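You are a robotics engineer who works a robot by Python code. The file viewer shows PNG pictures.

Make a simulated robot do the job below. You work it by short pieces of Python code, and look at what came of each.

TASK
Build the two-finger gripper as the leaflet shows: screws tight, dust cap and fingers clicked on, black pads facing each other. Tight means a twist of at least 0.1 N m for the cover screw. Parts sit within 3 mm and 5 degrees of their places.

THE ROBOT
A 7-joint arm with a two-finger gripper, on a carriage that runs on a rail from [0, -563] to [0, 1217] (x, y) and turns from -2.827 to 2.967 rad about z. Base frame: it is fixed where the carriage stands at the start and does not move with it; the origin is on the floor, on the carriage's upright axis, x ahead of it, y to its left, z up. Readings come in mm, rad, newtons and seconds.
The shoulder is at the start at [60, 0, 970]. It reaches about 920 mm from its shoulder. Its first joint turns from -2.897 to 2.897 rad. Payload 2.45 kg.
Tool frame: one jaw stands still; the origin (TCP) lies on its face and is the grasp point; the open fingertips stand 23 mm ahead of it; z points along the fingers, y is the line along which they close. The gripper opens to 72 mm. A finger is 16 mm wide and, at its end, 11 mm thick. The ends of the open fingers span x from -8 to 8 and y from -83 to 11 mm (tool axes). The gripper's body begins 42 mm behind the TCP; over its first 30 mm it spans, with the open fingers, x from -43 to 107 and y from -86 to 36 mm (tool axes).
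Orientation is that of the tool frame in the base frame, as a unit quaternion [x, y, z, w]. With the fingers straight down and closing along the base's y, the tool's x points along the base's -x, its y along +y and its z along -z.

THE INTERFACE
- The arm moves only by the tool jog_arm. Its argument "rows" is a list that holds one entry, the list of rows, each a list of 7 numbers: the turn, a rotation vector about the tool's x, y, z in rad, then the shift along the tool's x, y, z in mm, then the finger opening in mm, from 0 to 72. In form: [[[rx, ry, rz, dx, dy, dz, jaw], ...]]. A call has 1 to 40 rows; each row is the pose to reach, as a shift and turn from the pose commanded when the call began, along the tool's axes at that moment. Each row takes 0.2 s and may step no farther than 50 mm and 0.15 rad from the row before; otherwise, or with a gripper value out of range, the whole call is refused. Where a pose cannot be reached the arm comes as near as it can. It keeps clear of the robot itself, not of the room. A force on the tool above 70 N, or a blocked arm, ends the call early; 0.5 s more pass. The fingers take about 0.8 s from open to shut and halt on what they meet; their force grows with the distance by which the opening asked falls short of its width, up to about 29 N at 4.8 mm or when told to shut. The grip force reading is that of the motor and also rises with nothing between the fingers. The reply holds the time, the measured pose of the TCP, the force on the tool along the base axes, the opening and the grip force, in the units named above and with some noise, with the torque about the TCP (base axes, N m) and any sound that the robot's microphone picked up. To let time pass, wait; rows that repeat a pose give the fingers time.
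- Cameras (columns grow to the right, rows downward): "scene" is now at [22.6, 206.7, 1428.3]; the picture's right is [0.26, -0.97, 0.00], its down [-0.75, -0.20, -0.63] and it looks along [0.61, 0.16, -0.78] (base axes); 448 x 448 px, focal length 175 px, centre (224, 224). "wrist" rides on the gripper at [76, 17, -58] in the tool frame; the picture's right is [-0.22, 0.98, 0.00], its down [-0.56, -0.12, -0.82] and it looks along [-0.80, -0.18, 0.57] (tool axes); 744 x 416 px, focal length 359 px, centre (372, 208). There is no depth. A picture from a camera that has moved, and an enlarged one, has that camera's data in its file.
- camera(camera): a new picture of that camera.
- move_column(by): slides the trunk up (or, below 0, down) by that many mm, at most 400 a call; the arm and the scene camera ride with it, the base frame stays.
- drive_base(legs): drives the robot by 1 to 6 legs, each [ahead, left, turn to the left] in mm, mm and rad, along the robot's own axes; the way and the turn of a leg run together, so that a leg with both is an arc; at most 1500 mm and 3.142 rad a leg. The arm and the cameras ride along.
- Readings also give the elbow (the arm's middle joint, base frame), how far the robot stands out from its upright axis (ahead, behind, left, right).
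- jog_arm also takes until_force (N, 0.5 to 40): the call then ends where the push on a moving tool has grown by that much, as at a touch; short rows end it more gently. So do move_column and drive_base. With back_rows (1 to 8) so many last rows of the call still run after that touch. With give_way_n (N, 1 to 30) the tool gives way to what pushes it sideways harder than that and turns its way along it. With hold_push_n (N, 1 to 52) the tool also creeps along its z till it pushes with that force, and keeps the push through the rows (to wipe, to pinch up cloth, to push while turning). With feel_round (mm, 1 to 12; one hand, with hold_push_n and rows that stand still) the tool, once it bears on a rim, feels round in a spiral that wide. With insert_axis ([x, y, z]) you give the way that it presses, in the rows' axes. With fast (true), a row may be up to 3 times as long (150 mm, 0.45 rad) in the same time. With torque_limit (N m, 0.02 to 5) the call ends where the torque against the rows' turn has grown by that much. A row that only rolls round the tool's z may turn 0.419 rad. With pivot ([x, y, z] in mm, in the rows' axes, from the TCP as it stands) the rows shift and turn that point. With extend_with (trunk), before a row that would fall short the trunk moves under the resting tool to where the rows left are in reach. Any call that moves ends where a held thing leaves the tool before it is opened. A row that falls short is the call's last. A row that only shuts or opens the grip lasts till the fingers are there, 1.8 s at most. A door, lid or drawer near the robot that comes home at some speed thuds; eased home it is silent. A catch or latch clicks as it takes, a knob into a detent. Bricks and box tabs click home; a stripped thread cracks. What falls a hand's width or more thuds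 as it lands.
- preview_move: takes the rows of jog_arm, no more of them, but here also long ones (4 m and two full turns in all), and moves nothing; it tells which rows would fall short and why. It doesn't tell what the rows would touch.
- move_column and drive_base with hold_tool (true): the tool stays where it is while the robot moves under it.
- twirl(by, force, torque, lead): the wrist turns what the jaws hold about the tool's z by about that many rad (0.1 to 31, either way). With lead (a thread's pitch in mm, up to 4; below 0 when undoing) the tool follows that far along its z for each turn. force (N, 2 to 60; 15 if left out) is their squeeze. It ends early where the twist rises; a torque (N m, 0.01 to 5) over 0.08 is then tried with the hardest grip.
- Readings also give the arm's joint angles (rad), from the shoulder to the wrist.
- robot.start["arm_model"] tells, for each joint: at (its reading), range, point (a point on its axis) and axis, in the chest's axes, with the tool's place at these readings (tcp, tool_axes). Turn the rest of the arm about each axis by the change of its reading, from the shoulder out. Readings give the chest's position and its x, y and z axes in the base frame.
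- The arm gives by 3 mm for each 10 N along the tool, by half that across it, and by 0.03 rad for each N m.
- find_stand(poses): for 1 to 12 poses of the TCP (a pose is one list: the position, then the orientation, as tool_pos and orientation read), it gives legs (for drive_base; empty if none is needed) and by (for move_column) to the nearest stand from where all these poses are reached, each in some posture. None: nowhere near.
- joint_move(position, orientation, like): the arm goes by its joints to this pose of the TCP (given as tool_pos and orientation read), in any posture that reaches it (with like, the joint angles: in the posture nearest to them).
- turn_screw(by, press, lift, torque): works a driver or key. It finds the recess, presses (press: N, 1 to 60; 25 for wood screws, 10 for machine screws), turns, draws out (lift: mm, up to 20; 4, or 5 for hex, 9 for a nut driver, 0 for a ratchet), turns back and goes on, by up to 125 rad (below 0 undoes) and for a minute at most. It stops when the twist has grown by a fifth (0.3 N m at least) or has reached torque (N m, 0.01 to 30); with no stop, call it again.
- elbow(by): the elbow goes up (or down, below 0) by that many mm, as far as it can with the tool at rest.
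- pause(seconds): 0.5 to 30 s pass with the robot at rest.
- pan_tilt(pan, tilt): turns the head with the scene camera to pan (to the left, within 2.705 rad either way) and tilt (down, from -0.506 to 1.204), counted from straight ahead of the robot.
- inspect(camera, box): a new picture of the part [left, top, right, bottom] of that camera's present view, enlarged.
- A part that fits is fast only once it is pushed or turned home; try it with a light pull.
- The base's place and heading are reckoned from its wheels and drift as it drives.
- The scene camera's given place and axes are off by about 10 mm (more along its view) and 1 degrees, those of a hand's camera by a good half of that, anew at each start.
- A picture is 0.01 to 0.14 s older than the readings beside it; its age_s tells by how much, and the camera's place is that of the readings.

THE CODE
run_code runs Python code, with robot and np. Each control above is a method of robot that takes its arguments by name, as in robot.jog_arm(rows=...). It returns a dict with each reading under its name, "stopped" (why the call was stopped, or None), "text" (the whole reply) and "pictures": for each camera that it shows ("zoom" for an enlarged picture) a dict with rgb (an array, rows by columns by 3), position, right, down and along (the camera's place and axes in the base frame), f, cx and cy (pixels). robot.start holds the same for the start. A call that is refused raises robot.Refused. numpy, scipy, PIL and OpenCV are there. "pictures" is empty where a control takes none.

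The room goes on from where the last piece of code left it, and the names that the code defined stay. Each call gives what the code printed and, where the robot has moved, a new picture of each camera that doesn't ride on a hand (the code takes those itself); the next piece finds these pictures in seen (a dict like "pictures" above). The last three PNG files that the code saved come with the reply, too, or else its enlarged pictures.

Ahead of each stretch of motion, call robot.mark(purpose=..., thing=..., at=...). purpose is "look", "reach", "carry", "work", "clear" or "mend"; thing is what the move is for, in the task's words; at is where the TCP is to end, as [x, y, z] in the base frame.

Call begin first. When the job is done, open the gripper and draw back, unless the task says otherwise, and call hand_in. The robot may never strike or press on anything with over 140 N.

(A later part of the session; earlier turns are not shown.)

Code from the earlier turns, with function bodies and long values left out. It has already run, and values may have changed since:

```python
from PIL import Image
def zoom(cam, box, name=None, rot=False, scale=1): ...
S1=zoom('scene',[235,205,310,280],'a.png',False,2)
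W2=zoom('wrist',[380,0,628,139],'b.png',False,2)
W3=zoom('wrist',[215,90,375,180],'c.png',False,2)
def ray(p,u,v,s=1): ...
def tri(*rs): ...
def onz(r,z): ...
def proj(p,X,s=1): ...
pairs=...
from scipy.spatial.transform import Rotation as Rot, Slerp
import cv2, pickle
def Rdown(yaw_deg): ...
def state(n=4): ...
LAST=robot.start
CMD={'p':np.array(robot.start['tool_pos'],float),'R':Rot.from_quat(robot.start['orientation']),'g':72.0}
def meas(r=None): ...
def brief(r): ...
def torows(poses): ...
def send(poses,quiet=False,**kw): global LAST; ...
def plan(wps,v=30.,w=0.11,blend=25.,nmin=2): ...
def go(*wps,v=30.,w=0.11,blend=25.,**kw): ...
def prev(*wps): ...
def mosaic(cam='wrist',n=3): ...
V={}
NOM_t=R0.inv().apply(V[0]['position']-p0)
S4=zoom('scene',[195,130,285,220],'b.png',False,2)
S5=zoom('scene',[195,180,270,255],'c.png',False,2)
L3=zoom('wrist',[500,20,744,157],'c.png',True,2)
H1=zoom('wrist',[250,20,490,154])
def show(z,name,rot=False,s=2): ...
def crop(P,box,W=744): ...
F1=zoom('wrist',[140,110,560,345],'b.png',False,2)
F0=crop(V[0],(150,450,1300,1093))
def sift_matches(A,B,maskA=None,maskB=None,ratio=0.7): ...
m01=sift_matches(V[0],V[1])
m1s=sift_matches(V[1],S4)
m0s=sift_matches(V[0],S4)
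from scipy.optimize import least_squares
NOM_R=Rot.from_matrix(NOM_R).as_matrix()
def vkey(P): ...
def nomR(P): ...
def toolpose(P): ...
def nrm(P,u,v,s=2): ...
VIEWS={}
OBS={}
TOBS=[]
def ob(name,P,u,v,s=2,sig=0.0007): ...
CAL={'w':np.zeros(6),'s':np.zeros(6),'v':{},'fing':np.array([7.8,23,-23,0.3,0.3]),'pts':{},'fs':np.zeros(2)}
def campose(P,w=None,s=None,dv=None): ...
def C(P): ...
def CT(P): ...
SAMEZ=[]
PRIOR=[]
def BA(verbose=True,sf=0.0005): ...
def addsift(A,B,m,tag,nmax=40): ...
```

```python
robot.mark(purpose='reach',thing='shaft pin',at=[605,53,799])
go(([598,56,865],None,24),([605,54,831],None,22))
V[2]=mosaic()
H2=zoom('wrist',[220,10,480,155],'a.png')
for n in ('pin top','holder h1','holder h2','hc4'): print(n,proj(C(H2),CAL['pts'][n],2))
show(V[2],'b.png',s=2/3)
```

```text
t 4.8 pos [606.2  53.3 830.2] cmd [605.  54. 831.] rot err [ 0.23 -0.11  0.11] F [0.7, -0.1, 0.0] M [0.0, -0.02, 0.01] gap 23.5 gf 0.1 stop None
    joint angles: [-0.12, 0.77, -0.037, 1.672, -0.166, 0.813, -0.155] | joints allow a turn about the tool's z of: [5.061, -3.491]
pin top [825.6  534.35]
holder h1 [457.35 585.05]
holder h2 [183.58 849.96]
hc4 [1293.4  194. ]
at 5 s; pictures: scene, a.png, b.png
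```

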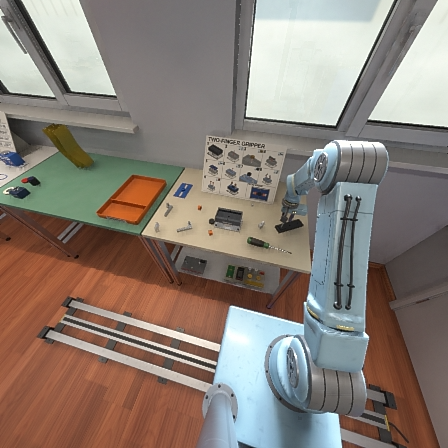

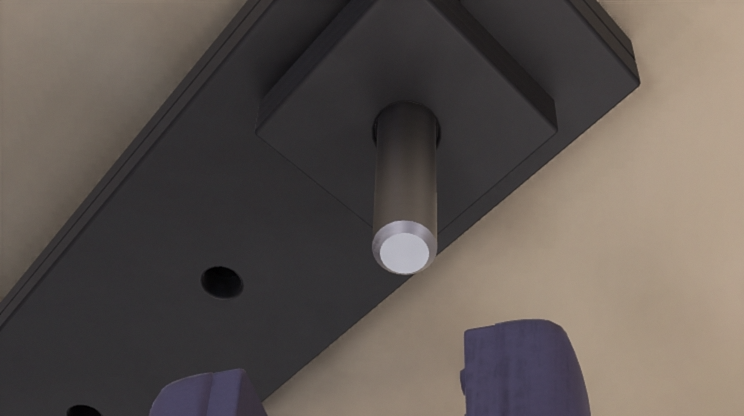

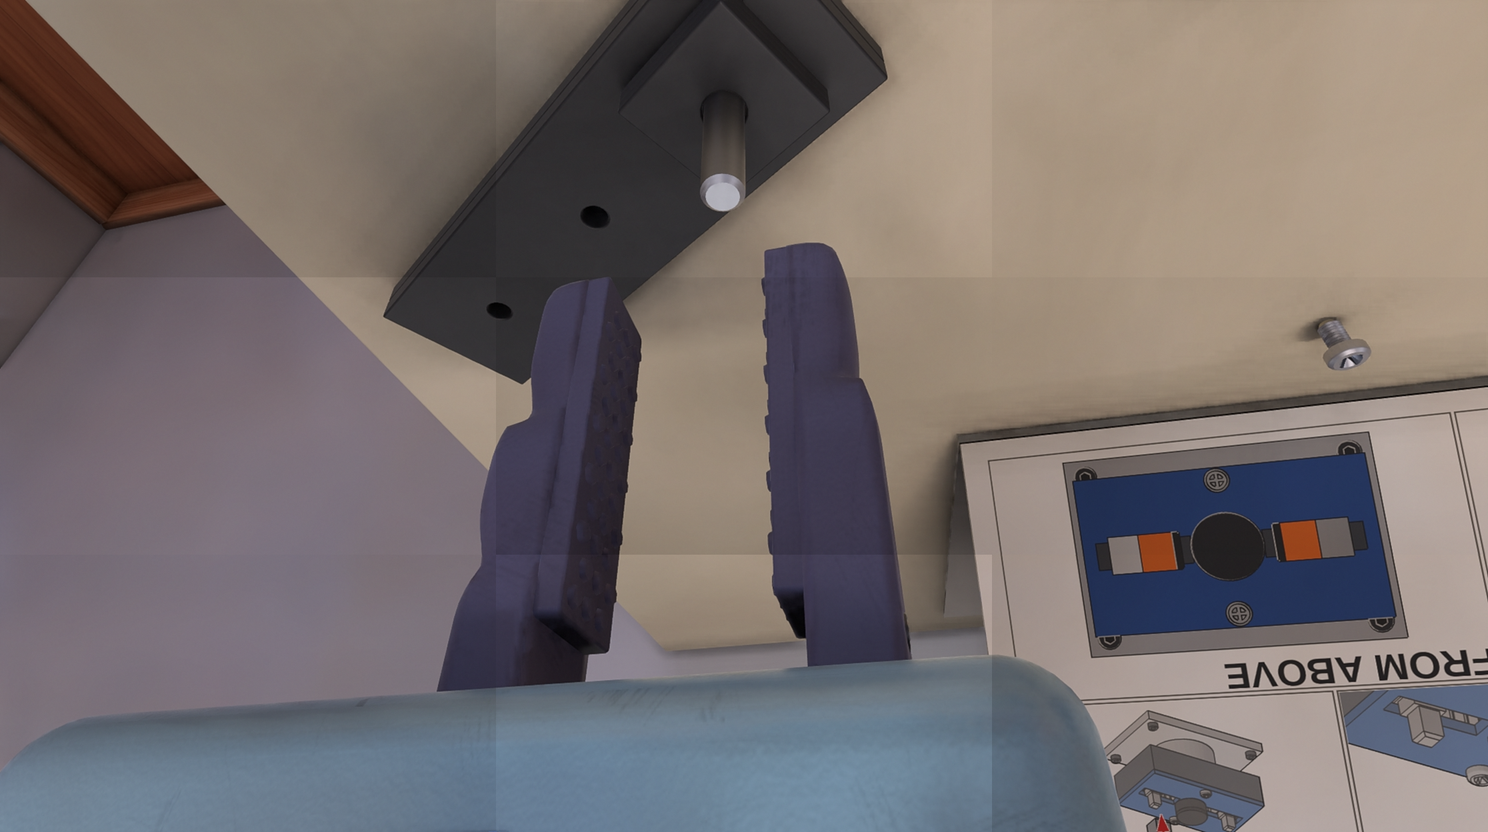

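```python
for n,P,u,v,s in [('pin top',H2,404.5,253,1),('holder h1',H2,222.5,282,1),('hc4',H2,640,82,1),('holder h2',V[2],499.5,311,2/3),('hc2',V[2],384,317,2/3),('hc3',V[2],522,384,2/3),('screw1',V[2],1348.5,359,2/3)]: ob(n,P,u,v,s)
ob('pin hole',H2,406.5,131,1);ob('pin hole',H1,638.5,356);ob('pin hole',W3,554,428)
ob('blk1',H2,255,132,1);ob('blk1',H1,494,356);ob('blk1',W3,427,423);ob('blk2',H2,558,128,1);ob('blk2',H1,785,355);ob('blk2',W3,683,424)
SAMEZ.append(['pin hole','blk1','blk2'])
addsift(V[1],V[2],sift_matches(V[1],V[2]),'12',40)
import inspect as _i
BA()
X=CAL['pts']['pin top']; c=C(H2); print('dia',66/c['f']*((X-[0,0,1]-c['position'])@c['along']))
print(Rot.from_matrix(toolpose(V[2])[1]).as_quat()*1000,toolpose(V[2])[0])
```

```text
12 96
w [ 5.63 -3.15 -2.9 ] [ 0.55  0.28 -0.11] sd [0.53 0.43 0.65] [0.09 0.08 0.13]
s [-3.29 -9.11  6.66] [-0.1   0.85  0.42] fing [  7.7   23.1  -31.67   0.82   0.8 ] fs% [-0.01 -0.  ] median err 0.2143246956544716
tool obs [-0.18  0.46  0.8  -0.08  0.96 -0.33  1.01 -0.    1.46 -2.47 -0.62 -0.25  0.7   0.54 -1.17  0.07 -0.4   0.05 -0.44  0.71]
dv [ 271.   273.8 1161.2] [0.21 0.05 0.05] [ 0.02 -0.02  0.03]
dv [ 425.9  107.  1038.8] [-0.54 -0.12 -0.15] [-0.01  0.01 -0.04]
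dv [530.7  70.2 889.4] [0.33 0.08 0.1 ] [-0.02  0.02  0.03]
pin top [603.88  46.9  786.92] sd [1.06 0.58 1.35] err [1.19 0.29 0.51 0.07]
holder h1 [628.03   9.28 753.26] sd [0.75 0.61 0.89] err [0.38 0.46 0.49 0.37]
holder h2 [652.63 -28.58 753.27] sd [0.81 0.68 0.89] err [0.19 0.46 0.49 0.31]
holder corner bottom [571.25  56.04 742.98] sd [0.96 0.65 1.44] err [1.33 0.49 0.11]
tip [471.19  -4.22 747.1 ] sd [1.09 1.17 1.85] err [0.51 0.27]
fingertop [578.18 141.61 798.22] sd [0.89 0.55 1.09] err [1.11 0.74 0.33]
handle hole [488.53 185.11 772.8 ] sd [1.87 0.82 2.99] err [0.26 0.13]
centre hole [570.11 307.4  798.17] sd [8.24 1.28 9.8 ] err [0.54 0.26]
front hole [544.34 307.74 807.02] sd [0.96 0.62 0.97] err [0.26 0.12]
house top FR [539.02 246.43 807.02] sd [0.87 0.61 0.97] err [0.66 0.3 ]
house top FL [538.12 369.23 807.02] sd [1.05 0.67 0.97] err [0.13 0.06]
plate FR bottom [529.56 243.4  742.98] sd [1.23 0.66 1.45] err [2.11 0.46]
plate FL bottom [529.43 372.44 742.98] sd [1.44 0.84 1.45] err [1.45 0.43]
hc2 [647.84 -61.   753.27] sd [0.8  0.75 0.89] err [0.66 0.32 0.3  0.39]
hc3 [684.2  -37.47 753.26] sd [0.89 0.72 0.89] err [0.33 0.72 0.86 0.14]
hc4 [607.95  79.57 753.26] sd [0.75 0.56 0.88] err [1.21 0.6  0.5  0.52]
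back hole [604.72 308.08 807.01] sd [0.97 0.65 0.96] err [0.08 0.16 0.35]
house top BR [610.73 246.58 807.02] sd [0.91 0.61 0.97] err [0.24 0.73]
house top BL [609.72 369.78 807.02] sd [1.18 0.69 0.97] err [0.34 0.73]
screw1 [724.75 209.44 755.14] sd [1.12 0.74 1.03] err [1.23 0.3  0.47]
pin hole [603.34  47.02 761.3 ] sd [0.78 0.56 1.02] err [0.37 0.46 1.11]
blk1 [598.97  26.65 761.29] sd [0.75 0.6  1.02] err [0.26 0.39 1.07]
blk2 [607.42  67.49 761.29] sd [0.8  0.55 1.01] err [0.58 1.28 0.65]
dia 8.200190350493596
[  -0.95 1000.      2.68    0.86] [606.33  53.85 831.44]
at 5 s; pictures: none, as the robot has not moved
```

```python
def actual(P=None):
    P=P or robot.camera(camera='wrist')['pictures']['wrist']
    p,R=toolpose(P); dv=CAL['v'].get(vkey(P),np.zeros(6))
    return p+dv[:3],Rot.from_rotvec(dv[3:])*Rot.from_matrix(R)
def act():
    p,R=actual(); print('actual',p,'off',p-CMD['p'],'rot',(R*CMD['R'].inv()).as_rotvec(degrees=True)); return p,R
p,R=act(); off=p-CMD['p']
go((np.array([603.6,51.6,798])-off,None,18),v=15)
act()
H3=zoom('wrist',[270,50,470,162],'a.png',False,2)
```

```text
actual [606.66  53.93 831.55] off [ 1.66 -0.07  0.55] rot [ 0.29 -0.08  0.14]
t 6.3 pos [601.2  50.7 797.2] cmd [601.94  51.67 797.45] rot err [ 0.23 -0.11  0.11] F [-0.2, 0.5, -1.0] M [0.0, -0.04, -0.04] gap 16.8 gf 0.1 stop None
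    joint angles: [-0.115, 0.822, -0.033, 1.696, -0.141, 0.724, -0.134] | joints allow a turn about the tool's z of: [5.061, -3.491]
actual [602.48  51.72 799.01] off [0.54 0.05 1.56] rot [ 0.17 -0.05  0.12]
at 6 s; pictures: scene, a.png
```

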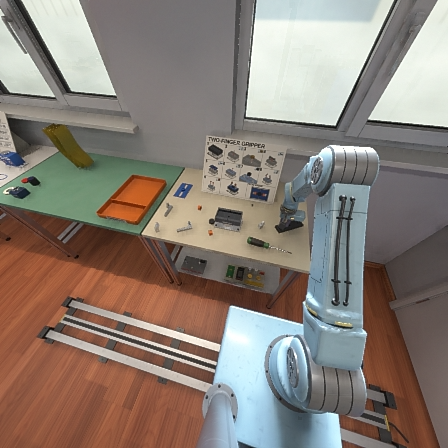

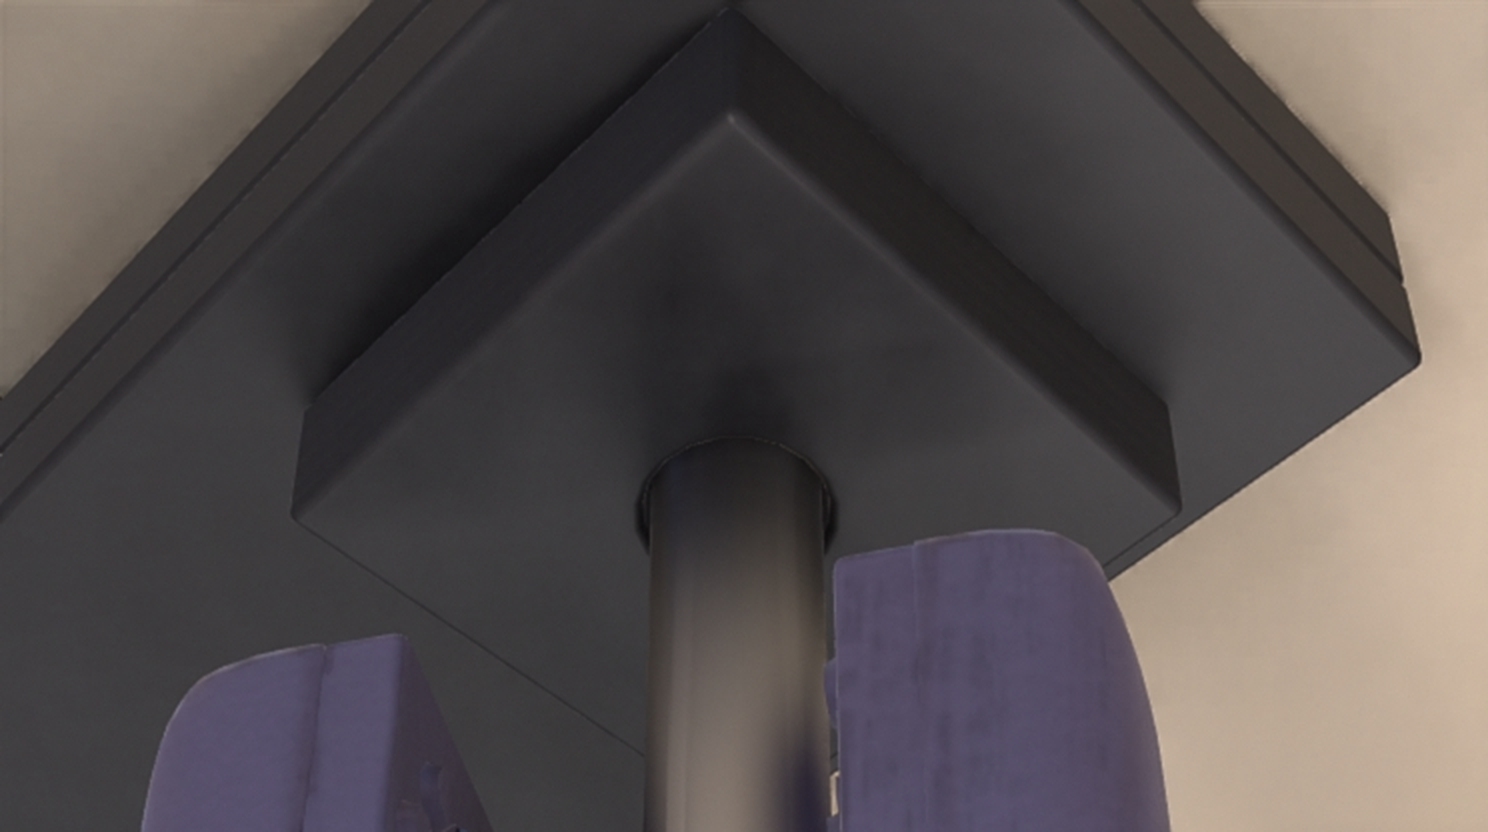

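```python
ob('pin hole',H3,738,511);ob('blk1',H3,289,517);ob('blk2',H3,1184,510);ob('hc4',H3,1423,361)
def grip(g,**kw): return send([(CMD['p'].copy(),CMD['R'],g)],**kw)
grip(0)
H4=zoom('wrist',[270,70,470,182],'a.png',False,2)
robot.mark(purpose='carry',thing='shaft pin',at=[574,312,830])
p=CMD['p'].copy()
go((p+[0,0,30],None,0),v=15)
act()
H5=zoom('wrist',[220,20,520,188],'b.png',False,2)
```

```text
t 7.0 pos [601.2  50.8 797. ] cmd [601.94  51.67 797.45] rot err [ 0.23 -0.11  0.11] F [0.2, -0.6, 0.1] M [0.03, 0.01, 0.0] gap 7.9 gf 28.6 stop None
    mean force: [0.01, -0.15, 0.14] | joint angles: [-0.115, 0.82, -0.033, 1.696, -0.141, 0.723, -0.134] | joints allow a turn about the tool's z of: [5.061, -3.491]
t 8.2 pos [600.3  50.2 827.7] cmd [601.94  51.67 827.45] rot err [ 0.23 -0.11  0.11] F [0.2, 0.4, -0.8] M [0.0, 0.02, 0.01] gap 7.9 gf 28.8 stop None
    joint angles: [-0.117, 0.766, -0.037, 1.695, -0.161, 0.789, -0.152] | joints allow a turn about the tool's z of: [5.061, -3.491]
actual [601.99  50.54 827.65] off [ 0.05 -1.13  0.2 ] rot [ 0.17 -0.15  0.13]
at 8 s; pictures: scene, a.png, b.png
```

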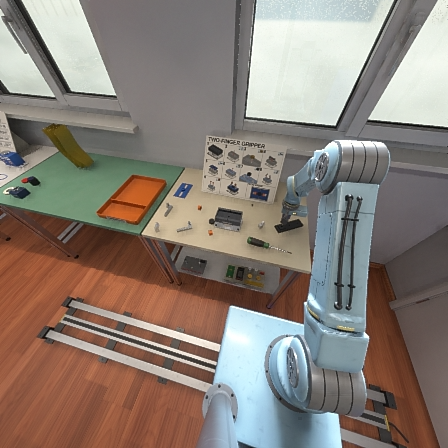

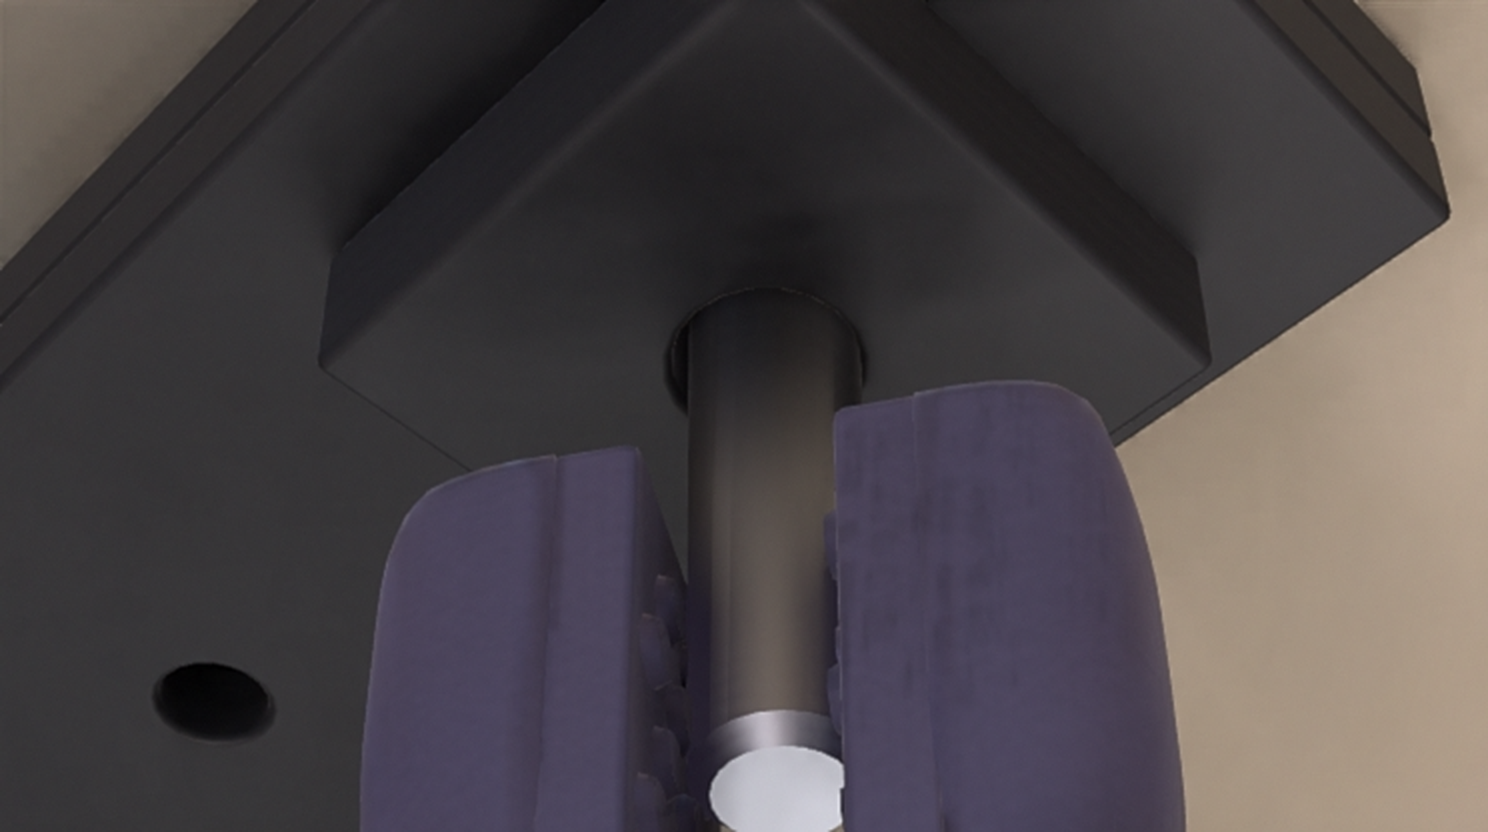

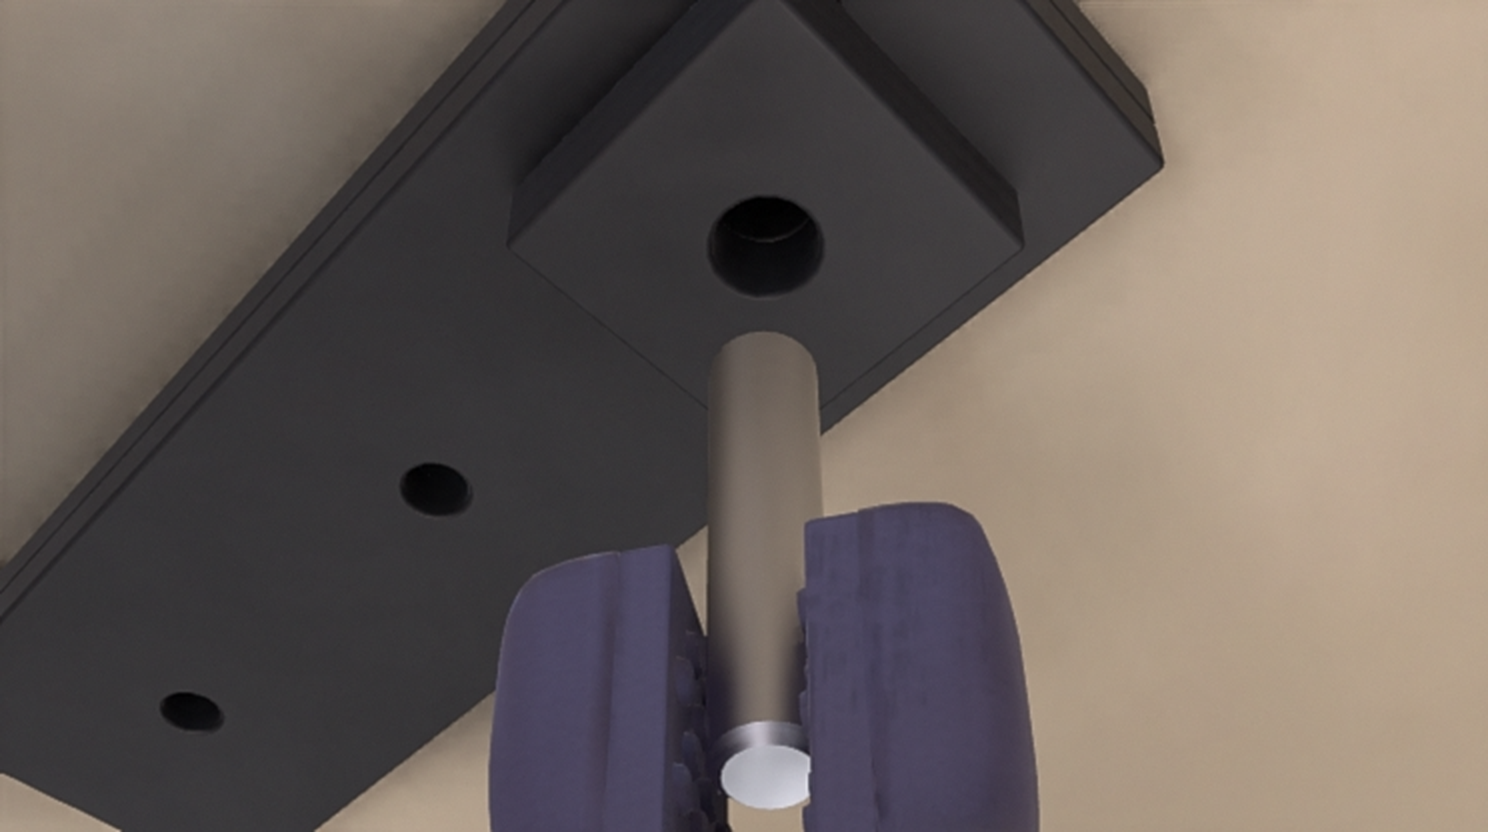

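```python
def pnp(P,obs,sp=0.7,sr=0.0012,store=True):
    """obs: list of (X or name, picture, u, v[, s])"""
    L=[(CAL['pts'][o[0]] if isinstance(o[0],str) else np.array(o[0],float),nrm(*o[1:])) for o in obs]
    def f(dv):
        c,R=campose(P,dv=dv); r=[]
        for X,q in L:
            d=R.T@(X-c); r.append((d[:2]/d[2]*(1+CAL['fs'][0])-q)/0.001)
        return np.r_[np.concatenate(r),dv[:3]/sp,dv[3:]/sr]
    s=least_squares(f,np.zeros(6),x_scale=[1,1,1,.002,.002,.002])
    print('pnp dv',s.x[:3],np.degrees(s.x[3:]),'res',s.fun[:-6])
    if store: CAL['v'][vkey(P)]=s.x
    return actual(P)
print(vkey(H3),vkey(H4),vkey(H5))
p,R=pnp(H3,[('pin hole',H3,738,511),('blk1',H3,289,517),('blk2',H3,1184,510),('hc4',H3,1423,361)]); print(p,R.inv().apply(CAL['pts']['pin hole']-p))
p,R=pnp(H4,[('pin hole',H4,766,359),('blk1',H4,317,362),('blk2',H4,1213,364),('hc4',H4,1452,215),('holder h1',H4,214,703)]); print(p,R.inv().apply(CAL['pts']['pin hole']-p), R.inv().apply(CAL['pts']['pin top']-p))
zt=R.inv().apply(CAL['pts']['pin top']-p)[2]
print('top in tool',onz(ray(CT(H5),766,777,2),zt))
for L in (38,40,42): print(L,'near bottom edge',onz(ray(CT(H5),764,331,2),zt+L-1))
p,R=pnp(H5,[('pin hole',H5,766,246),('blk1',H5,505,246),('blk2',H5,1026,245),('hc4',H5,1166,164),('holder h1',H5,436,490),('holder h2',H5,192,712)]); print(p,R.inv().apply(CAL['pts']['pin hole']-p))
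go(([600,70,885],None,0),([573.4,312,885],None,0))
act()
V[3]=mosaic(); show(V[3],'a.png',s=2/3)
```

```text
(np.float64(526.9), np.float64(68.2), np.float64(857.0)) (np.float64(526.9), np.float64(68.2), np.float64(856.9)) (np.float64(526.3), np.float64(67.0), np.float64(885.5))
pnp dv [ 0.39  0.35 -0.97] [-0.   -0.    0.01] res [-0.47  1.27  0.95 -0.42 -0.1  -1.03 -0.28  0.03]
[602.87  52.07 798.05] [-0.43 -5.16 36.73]
pnp dv [ 0.37 -0.94 -1.07] [-0.05  0.01  0.09] res [-0.73  1.96  0.23  1.11 -0.3  -2.31 -0.46 -1.21  1.3   0.36]
[602.85  50.8  797.84] [-0.45 -3.86 36.54] [-1.   -3.92 10.91]
top in tool [-1.29 -3.55 10.91]
38 near bottom edge [ 4.15 -2.36 47.91]
40 near bottom edge [ 2.74 -2.66 49.91]
42 near bottom edge [ 1.33 -2.95 51.91]
pnp dv [-0.19 -0.26  0.24] [-0.07 -0.03  0.12] res [-0.68  0.21 -0.07  0.36 -0.22 -1.45 -0.25 -1.04  0.5   0.93  1.    1.65]
[601.8   50.28 827.89] [-1.32 -3.39 66.6 ]
t 11.1 pos [573.5 311.6 885. ] cmd [573.4 312.  885. ] rot err [ 0.23 -0.11  0.11] F [-0.3, 0.4, -0.7] M [-0.01, 0.02, -0.01] gap 7.7 gf 28.7 stop None
    joint angles: [-0.578, 0.792, -0.054, 1.414, -0.246, 1.094, 0.211] | joints allow a turn about the tool's z of: [4.363, -3.665]
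actual [574.26 312.74 885.65] off [0.86 0.74 0.65] rot [ 0.21 -0.09  0.25]
at 11 s; pictures: scene, a.png
```

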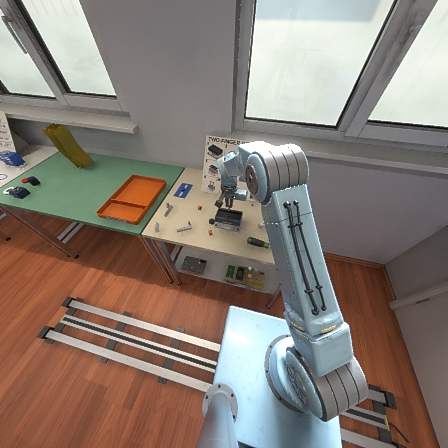

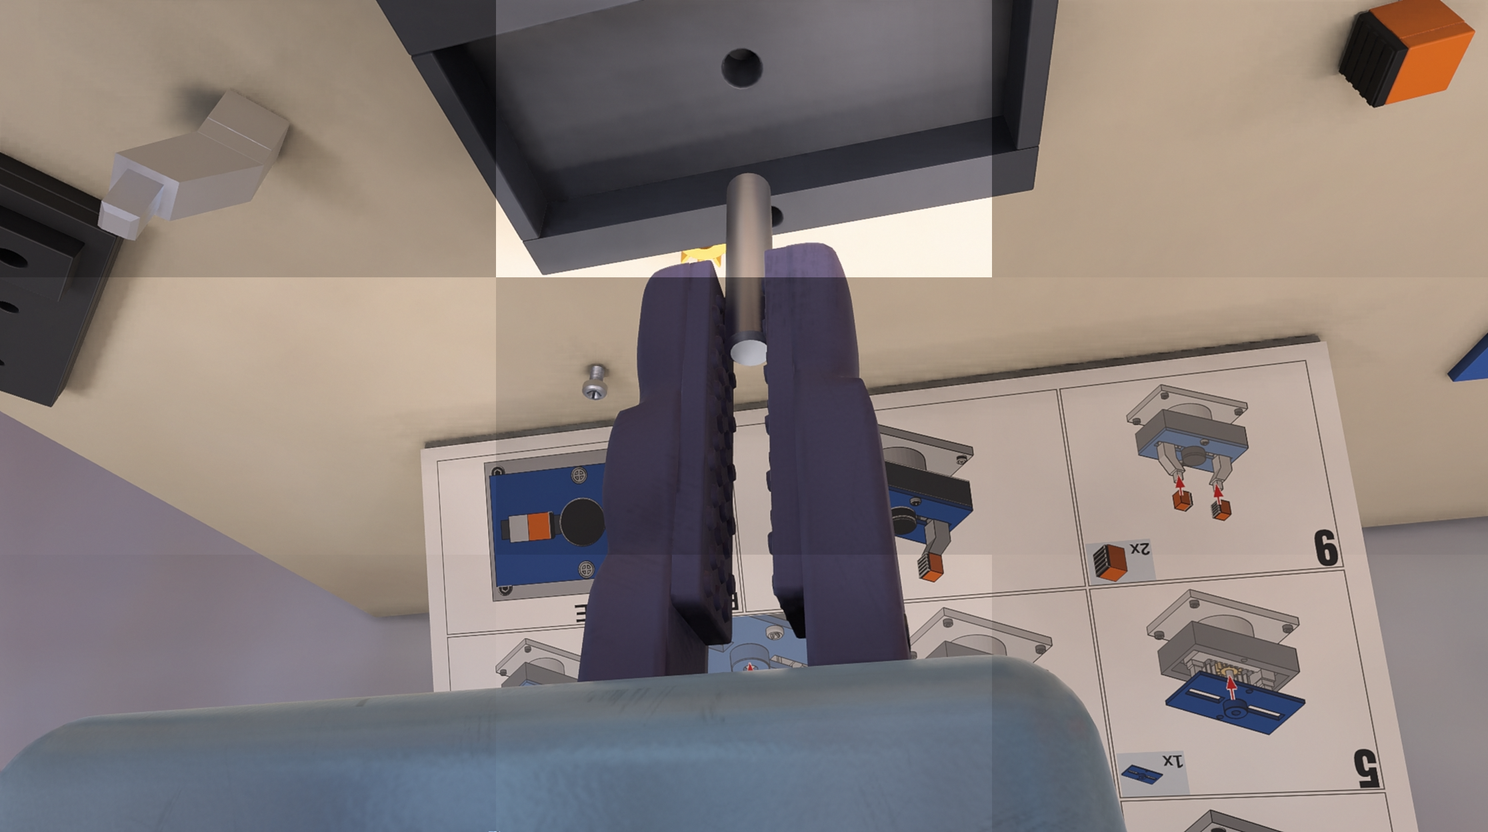

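```python
A3=zoom('wrist',[180,0,540,201],'a.png',False,2)
B3=zoom('wrist',[0,30,200,142],'b.png',False,2)
C3=zoom('wrist',[620,0,744,69],'c.png',False,2)
D3=zoom('wrist',[540,285,700,375])
```

```text
at 11 s; pictures: a.png, b.png, c.png
```

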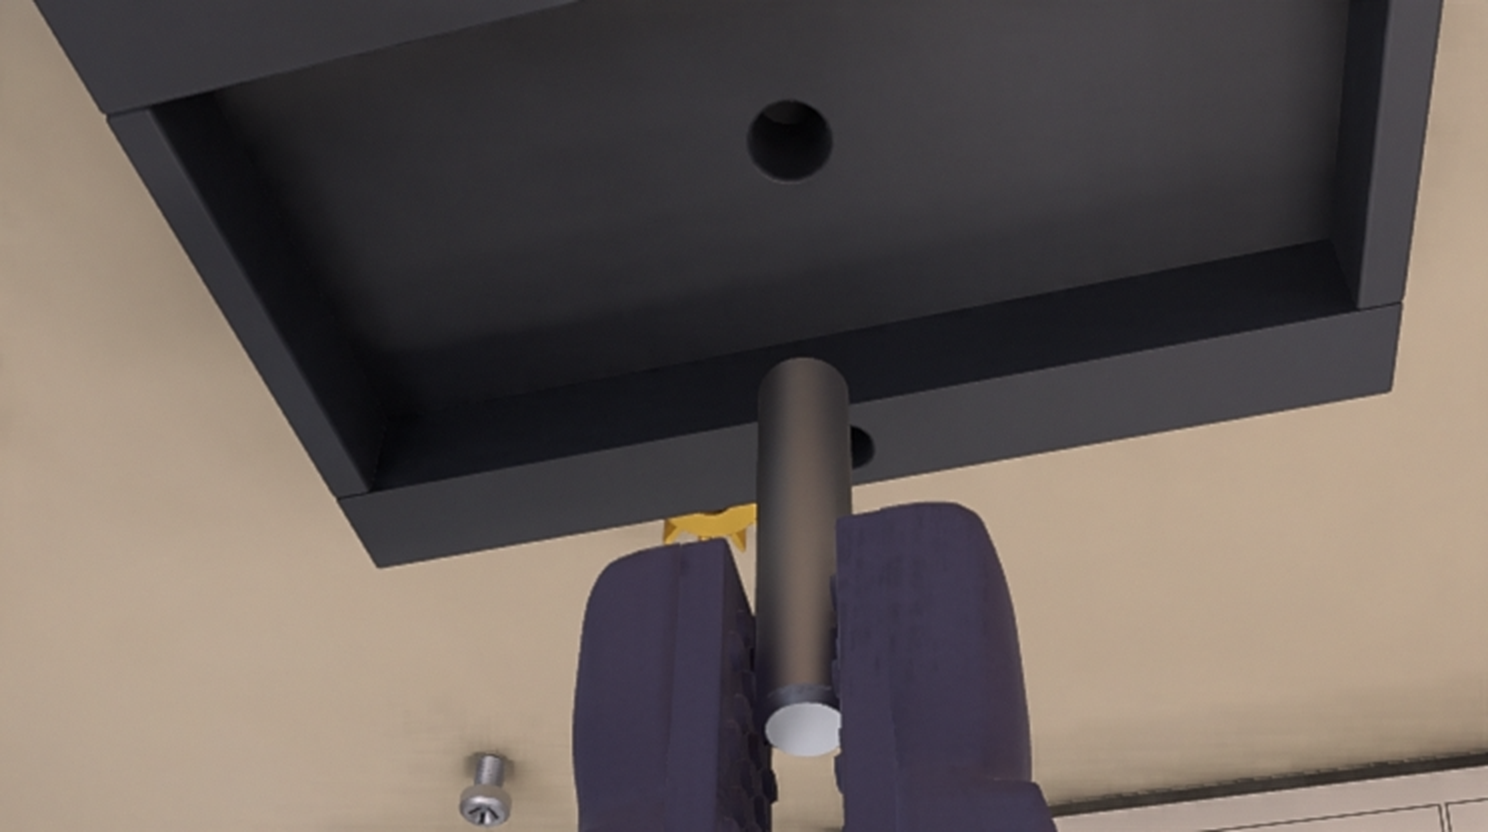

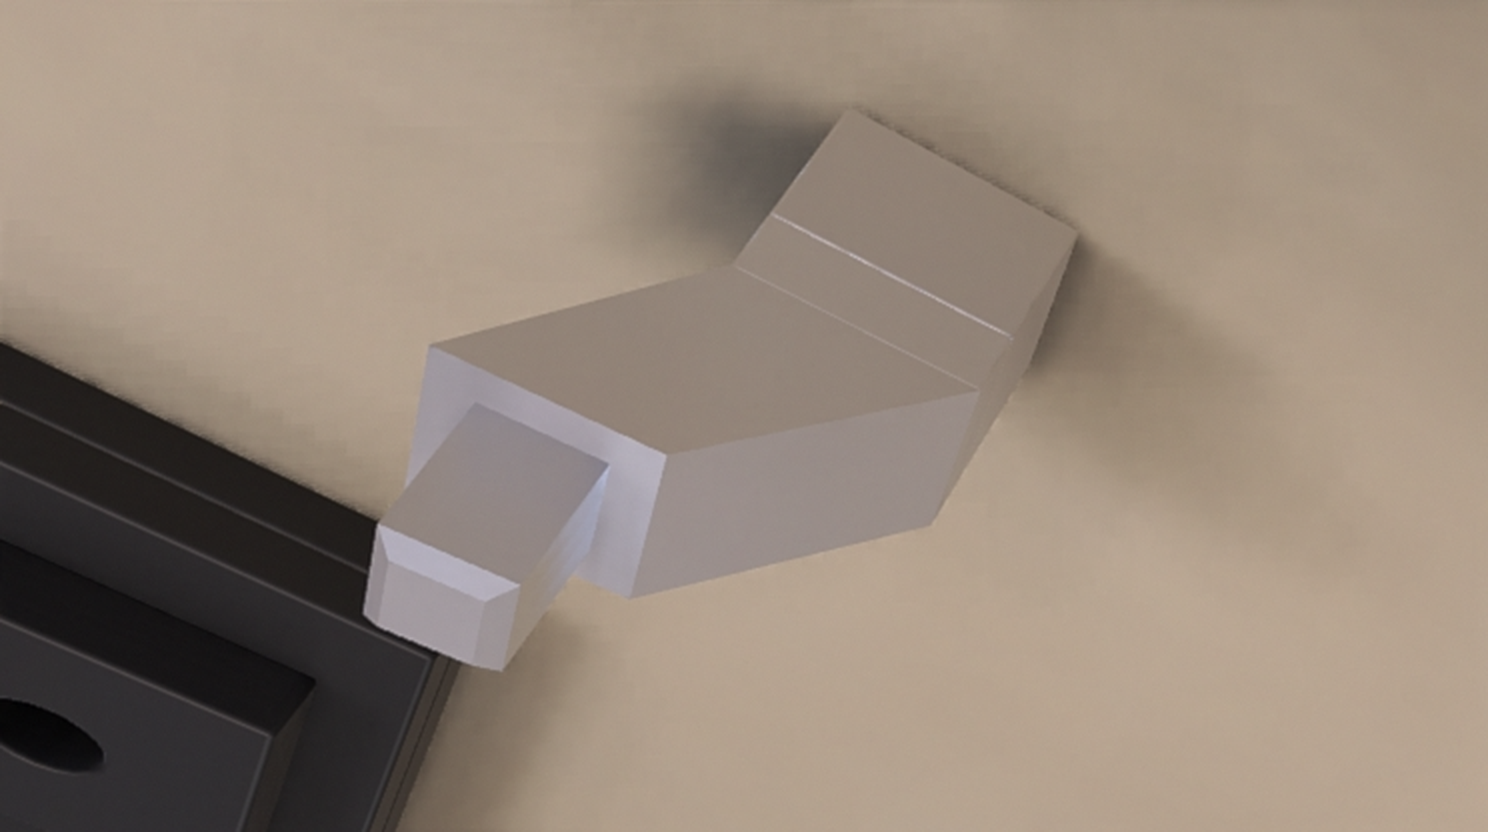

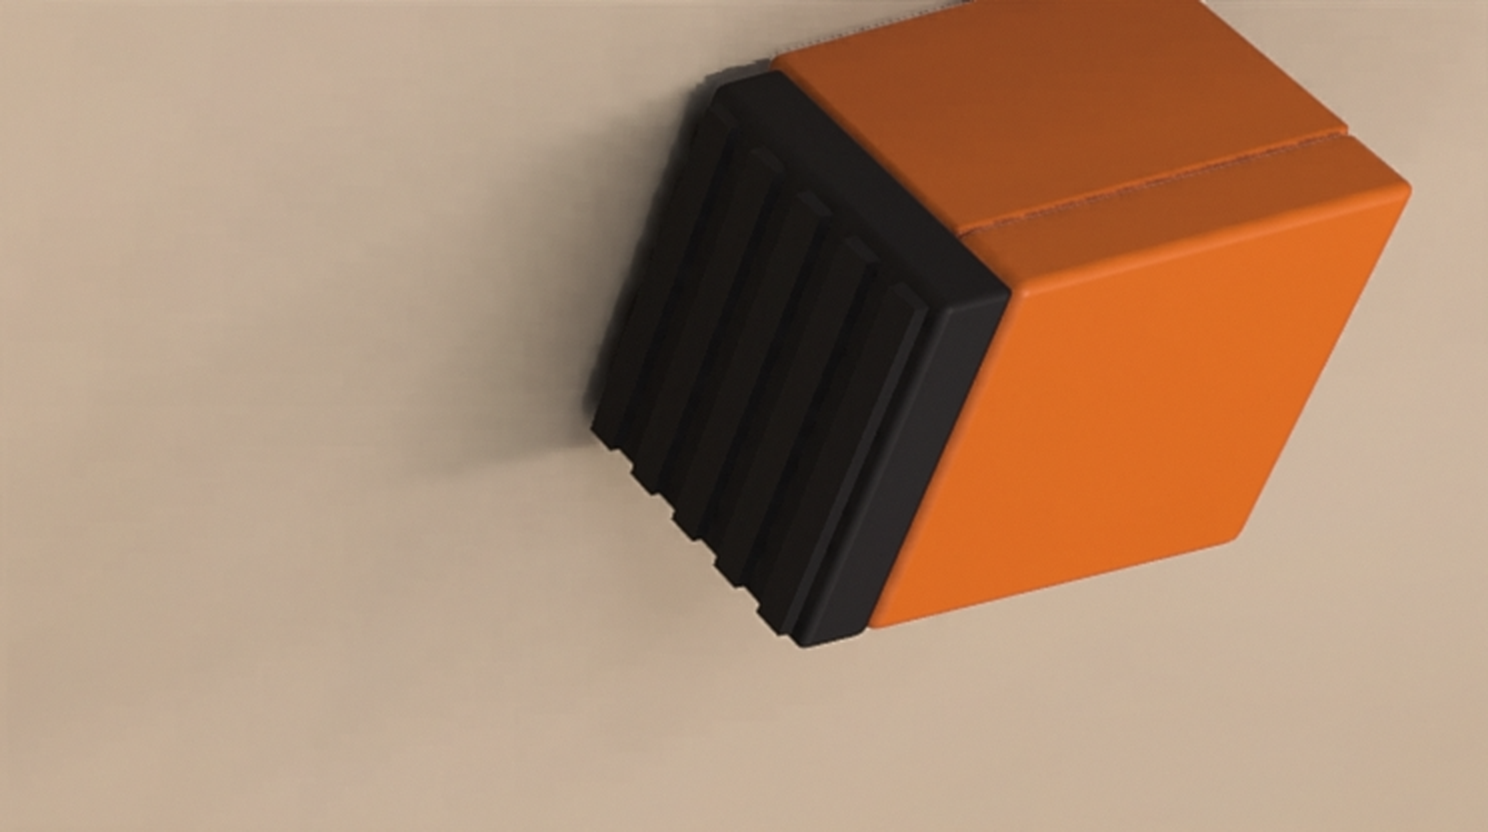

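```python
for n,P,u,v in [('centre hole',A3,790,141),('house top BR',A3,378,569),('house top BL',A3,1392,391),('in FR',A3,151,108),('in BR',A3,371,491),('in BL',A3,1358,309),('floor BL',A3,1331,239),('screw1',A3,484,813),
('in FR',W2,157,625),('in BL',W2,722,708),('floor BL',W2,709,668),('in BR',L3,793,220),
('padA a',C3,1019,296),('padA b',C3,1414,186),('padA c',C3,1238,541),('padA d',C3,867,632),('padA a0',C3,769,61),('padA a',W2,1180,573),('padA b',W2,1249,558),('padA c',W2,1239,617),('padA d',W2,1170,632),('padA a0',W2,1152,518),
('fA s1',B3,430,345),('fA s2',B3,667,455),('fA s3',B3,632,599),('fA s1',H1,1244,155),('fA s2',H1,1358,50),('fA s3',H1,1429,124),('fA s1',W3,979,315),('fA s2',W3,1045,246),('fA s3',W3,1122,293),
('fA b2',B3,1078,233),('fA b2',W3,1120,101),('fA k2',B3,979,388),('fA k2',W3,1112,192),('fA k3',B3,931,526),('fA k3',H1,1464,106),('fA k3',W3,1201,251),('fingertop',B3,432,612)]: ob(n,P,u,v)
SAMEZ[1]+=['in FR','in BR','in BL']; SAMEZ[2]+=['padA a0','fA b2']; SAMEZ+=[['centre hole','floor BL'],['padA a','padA b','padA c','padA d'],['fA s1','fA s2','fA s3']]
addsift(V[0],V[3],sift_matches(V[0],V[3]),'03',30); addsift(V[1],V[3],sift_matches(V[1],V[3]),'13',30)
import time; t=time.time(); BA(); print(time.time()-t)
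show(D3,'a.png',True)
```

```text
03 118
13 68
w [ 5.46 -2.99 -2.66] [ 0.49  0.17 -0.08] sd [0.52 0.42 0.63] [0.07 0.06 0.07]
s [-3.68 -8.48  6.47] [-0.05  0.91  0.46] fing [  7.68  23.09 -31.58   0.82   0.79] fs% [-0.02 -0.  ] median err 0.22064714661863202
tool obs [-0.11  0.28  0.76 -0.06  0.97 -0.37  0.98 -0.02  1.39 -2.43 -0.66 -0.1   0.73  0.56 -1.11 -0.   -0.36  0.09 -0.53  0.79]
dv [ 271.   273.8 1161.2] [0.3  0.35 0.01] [ 0.06 -0.01  0.06]
dv [ 425.9  107.  1038.8] [-0.57 -0.05 -0.16] [-0.01  0.   -0.02]
dv [530.7  70.2 889.4] [ 0.52 -0.12  0.09] [-0.04  0.06  0.01]
dv [526.9  68.2 857. ] [ 0.13  0.15 -0.38] [-0. -0.  0.]
dv [498.6 329.  943.6] [-0.38 -0.31  0.44] [-0.02 -0.04 -0.05]
pin top [604.31  46.59 786.68] sd [1.01 0.53 1.3 ] err [1.1  0.3  0.65 0.13]
holder h1 [628.3    8.91 753.2 ] sd [0.68 0.53 0.8 ] err [0.35 0.22 0.61 0.34]
holder h2 [652.86 -29.03 753.2 ] sd [0.73 0.59 0.8 ] err [0.12 0.18 0.24 0.15]
holder corner bottom [573.2   55.13 739.92] sd [0.82 0.59 1.22] err [1.62 1.3  0.87]
tip [471.58  -4.53 746.54] sd [1.05 1.11 1.8 ] err [0.55 0.29]
fingertop [578.63 141.39 797.98] sd [0.59 0.49 0.69] err [1.05 0.59 0.55 0.18]
handle hole [489.25 184.99 772.12] sd [1.81 0.76 2.95] err [0.24 0.12]
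centre hole [575.57 307.98 792.49] sd [0.84 0.5  1.2 ] err [0.81 0.47 0.16]
front hole [545.07 307.71 806.69] sd [0.72 0.55 0.71] err [0.23 0.11]
house top FR [539.67 246.35 806.69] sd [0.69 0.55 0.71] err [0.63 0.29]
house top FL [538.91 369.25 806.69] sd [0.76 0.57 0.71] err [0.2  0.09]
plate FR bottom [531.91 243.18 739.91] sd [0.94 0.59 1.23] err [2.3  0.43]
plate FL bottom [531.96 373.13 739.91] sd [0.99 0.66 1.23] err [1.64 0.44]
hc2 [648.02 -61.46 753.2 ] sd [0.73 0.65 0.8 ] err [0.39 0.23 0.34 0.25]
hc3 [684.44 -38.   753.19] sd [0.8  0.62 0.8 ] err [0.51 0.98 0.78 0.3 ]
hc4 [608.35  79.31 753.2 ] sd [0.65 0.48 0.8 ] err [1.21 0.69 0.6  1.08 0.72]
back hole [605.51 307.93 806.68] sd [0.69 0.53 0.71] err [0.14 0.15 0.35]
house top BR [611.42 246.36 806.7 ] sd [0.63 0.49 0.71] err [0.39 0.69 0.09]
house top BL [610.8  369.79 806.69] sd [0.73 0.52 0.71] err [0.37 0.91 0.17]
screw1 [725.23 208.65 755.09] sd [0.7  0.54 0.75] err [1.43 0.7  0.94 0.65]
pin hole [603.55  46.74 761.32] sd [0.67 0.49 0.85] err [0.24 0.75 1.1  0.8 ]
blk1 [599.21  26.29 761.33] sd [0.66 0.52 0.85] err [0.76 0.65 1.38 1.85]
blk2 [607.83  67.2  761.33] sd [0.69 0.48 0.85] err [1.59 0.88 0.74 0.69]
in FR [551.83 251.08 806.69] sd [0.6  0.49 0.71] err [0.05 0.17]
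in BR [599.48 251.03 806.68] sd [0.62 0.49 0.71] err [0.23 0.25]
in BL [599.04 365.09 806.69] sd [0.71 0.51 0.71] err [0.09 0.31]
floor BL [599.82 365.28 792.5 ] sd [0.98 0.57 1.21] err [0.28 1.11]
padA a [624.86 475.43 760.87] sd [0.87 0.69 0.94] err [0.36 1.79]
padA b [623.12 489.41 760.88] sd [0.88 0.72 0.94] err [0.3  0.78]
padA c [639.85 491.19 760.87] sd [0.91 0.72 0.94] err [0.03 0.07]
padA d [641.23 476.81 760.87] sd [0.91 0.7  0.94] err [0.21 0.57]
padA a0 [624.9  475.29 739.9 ] sd [1.05 0.94 1.22] err [0.38 1.37]
fA s1 [578.32 130.34 783.02] sd [0.66 0.5  0.81] err [7.07 0.12 0.47]
fA s2 [568.13 143.95 783.01] sd [0.66 0.5  0.81] err [8.21 0.24 0.26]
fA s3 [579.13 152.26 783.03] sd [0.67 0.5  0.81] err [6.94 0.19 0.37]
fA b2 [590.61 159.14 739.91] sd [0.78 1.   1.23] err [0.08 5.76]
fA k2 [601.77 139.88 740.09] sd [1.39 2.15 2.45] err [0.15 4.42]
fA k3 [589.6  160.28 763.69] sd [0.78 0.51 1.05] err [6.83 0.21 0.43]
3.7645468711853027
at 11 s; pictures: a.png
```

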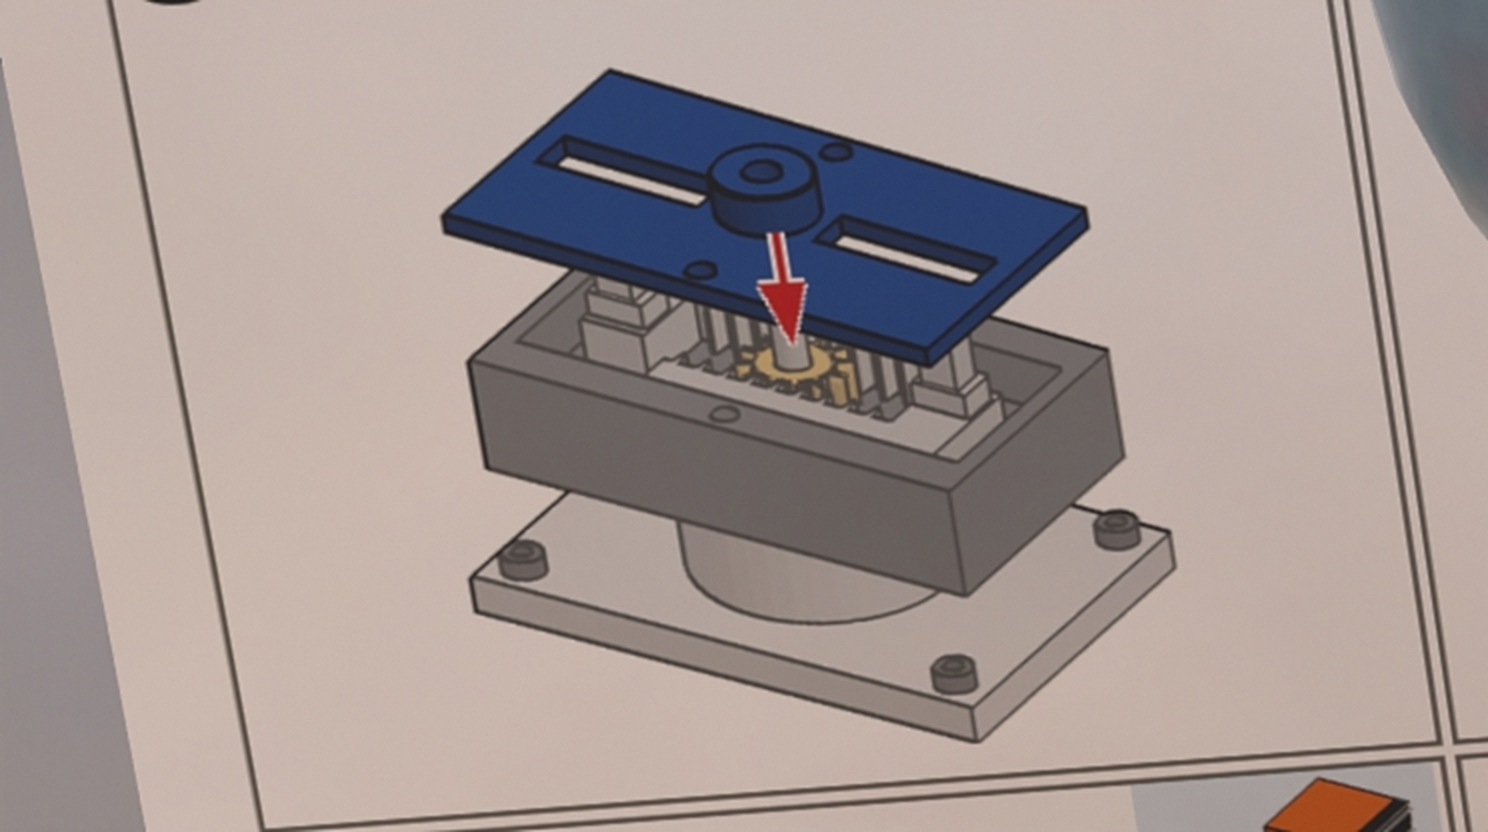

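```python
k3=vkey(B3)
for n in ('fA s1','fA s2','fA s3','fA b2','fA k2','fA k3'): OBS[n].pop(k3); CAL['pts'].pop(n)
for n,P,u,v in [('fA s2',B3,430,345),('fA s3',B3,667,455),('fA k3',B3,979,388),('fA k2',B3,734,265),('fA b2',B3,851,109)]: ob(n,P,u,v)
BA(False); P=CAL['pts']
for n in P:
    if n[:2] in('fA','pa','ce','in','fl','ba','fr','pl'): print(n,P[n],CAL['err'][n])
p,R=act()
pin_t=np.array([-1.2,-3.65,51])
d=P['centre hole']+[0,0,3]-(p+R.apply(pin_t)); print(d)
go((CMD['p']+d,None,0),v=15)
act()
A4=zoom('wrist',[130,0,630,280],'a.png',False,2)
B4=zoom('wrist',[310,55,440,128],'b.png',False,2)
```

```text
w [ 5.47 -3.   -2.67] [ 0.49  0.18 -0.08] sd [0.52 0.42 0.63] [0.07 0.06 0.07]
s [-3.67 -8.48  6.49] [-0.06  0.91  0.46] fing [  7.68  23.09 -31.59   0.82   0.79] fs% [-0.02 -0.  ] median err 0.21125314653291394
centre hole [575.58 307.96 792.46] [0.87 0.47 0.18]
front hole [545.01 307.71 806.71] [0.23 0.11]
plate FR bottom [531.1  243.26 741.16] [2.21 0.44]
plate FL bottom [531.12 372.83 741.16] [1.57 0.44]
back hole [605.45 307.94 806.7 ] [0.15 0.15 0.36]
in FR [551.84 251.08 806.71] [0.02 0.04]
in BR [599.45 251.06 806.71] [0.11 0.1 ]
in BL [599.   365.07 806.71] [0.08 0.26]
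floor BL [599.82 365.28 792.47] [0.28 1.06]
padA a [624.88 475.49 760.77] [0.36 1.79]
padA b [623.13 489.48 760.78] [0.3  0.77]
padA c [639.87 491.26 760.77] [0.03 0.07]
padA d [641.25 476.88 760.77] [0.21 0.57]
padA a0 [624.05 474.37 741.14] [0.34 2.18]
fA s1 [578.3  130.35 783.06] [0.17 0.41]
fA s2 [568.   143.92 783.07] [0.19 0.19 0.11]
fA s3 [579.14 152.33 783.04] [0.17 0.54 0.23]
fA b2 [576.6  150.13 741.16] [0.07 0.02]
fA k2 [576.53 150.19 762.79] [0.16 0.07]
fA k3 [589.84 160.4  763.  ] [0.52 0.62 0.64]
actual [573.91 312.4  886.07] off [0.51 0.4  1.07] rot [ 0.19 -0.13  0.21]
[  0.34  -0.96 -39.6 ]
t 12.4 pos [573.9 310.3 845.1] cmd [573.74 311.04 845.4 ] rot err [ 0.23 -0.11  0.11] F [-0.3, -0.1, 0.6] M [0.01, 0.03, 0.0] gap 7.7 gf 29.0 stop None
    joint angles: [-0.571, 0.85, -0.049, 1.435, -0.215, 0.998, 0.236] | joints allow a turn about the tool's z of: [4.363, -3.665]
actual [576.11 311.11 846.43] off [2.37 0.07 1.03] rot [ 0.27 -0.08  0.1 ]
at 12 s; pictures: scene, a.png, b.png
```

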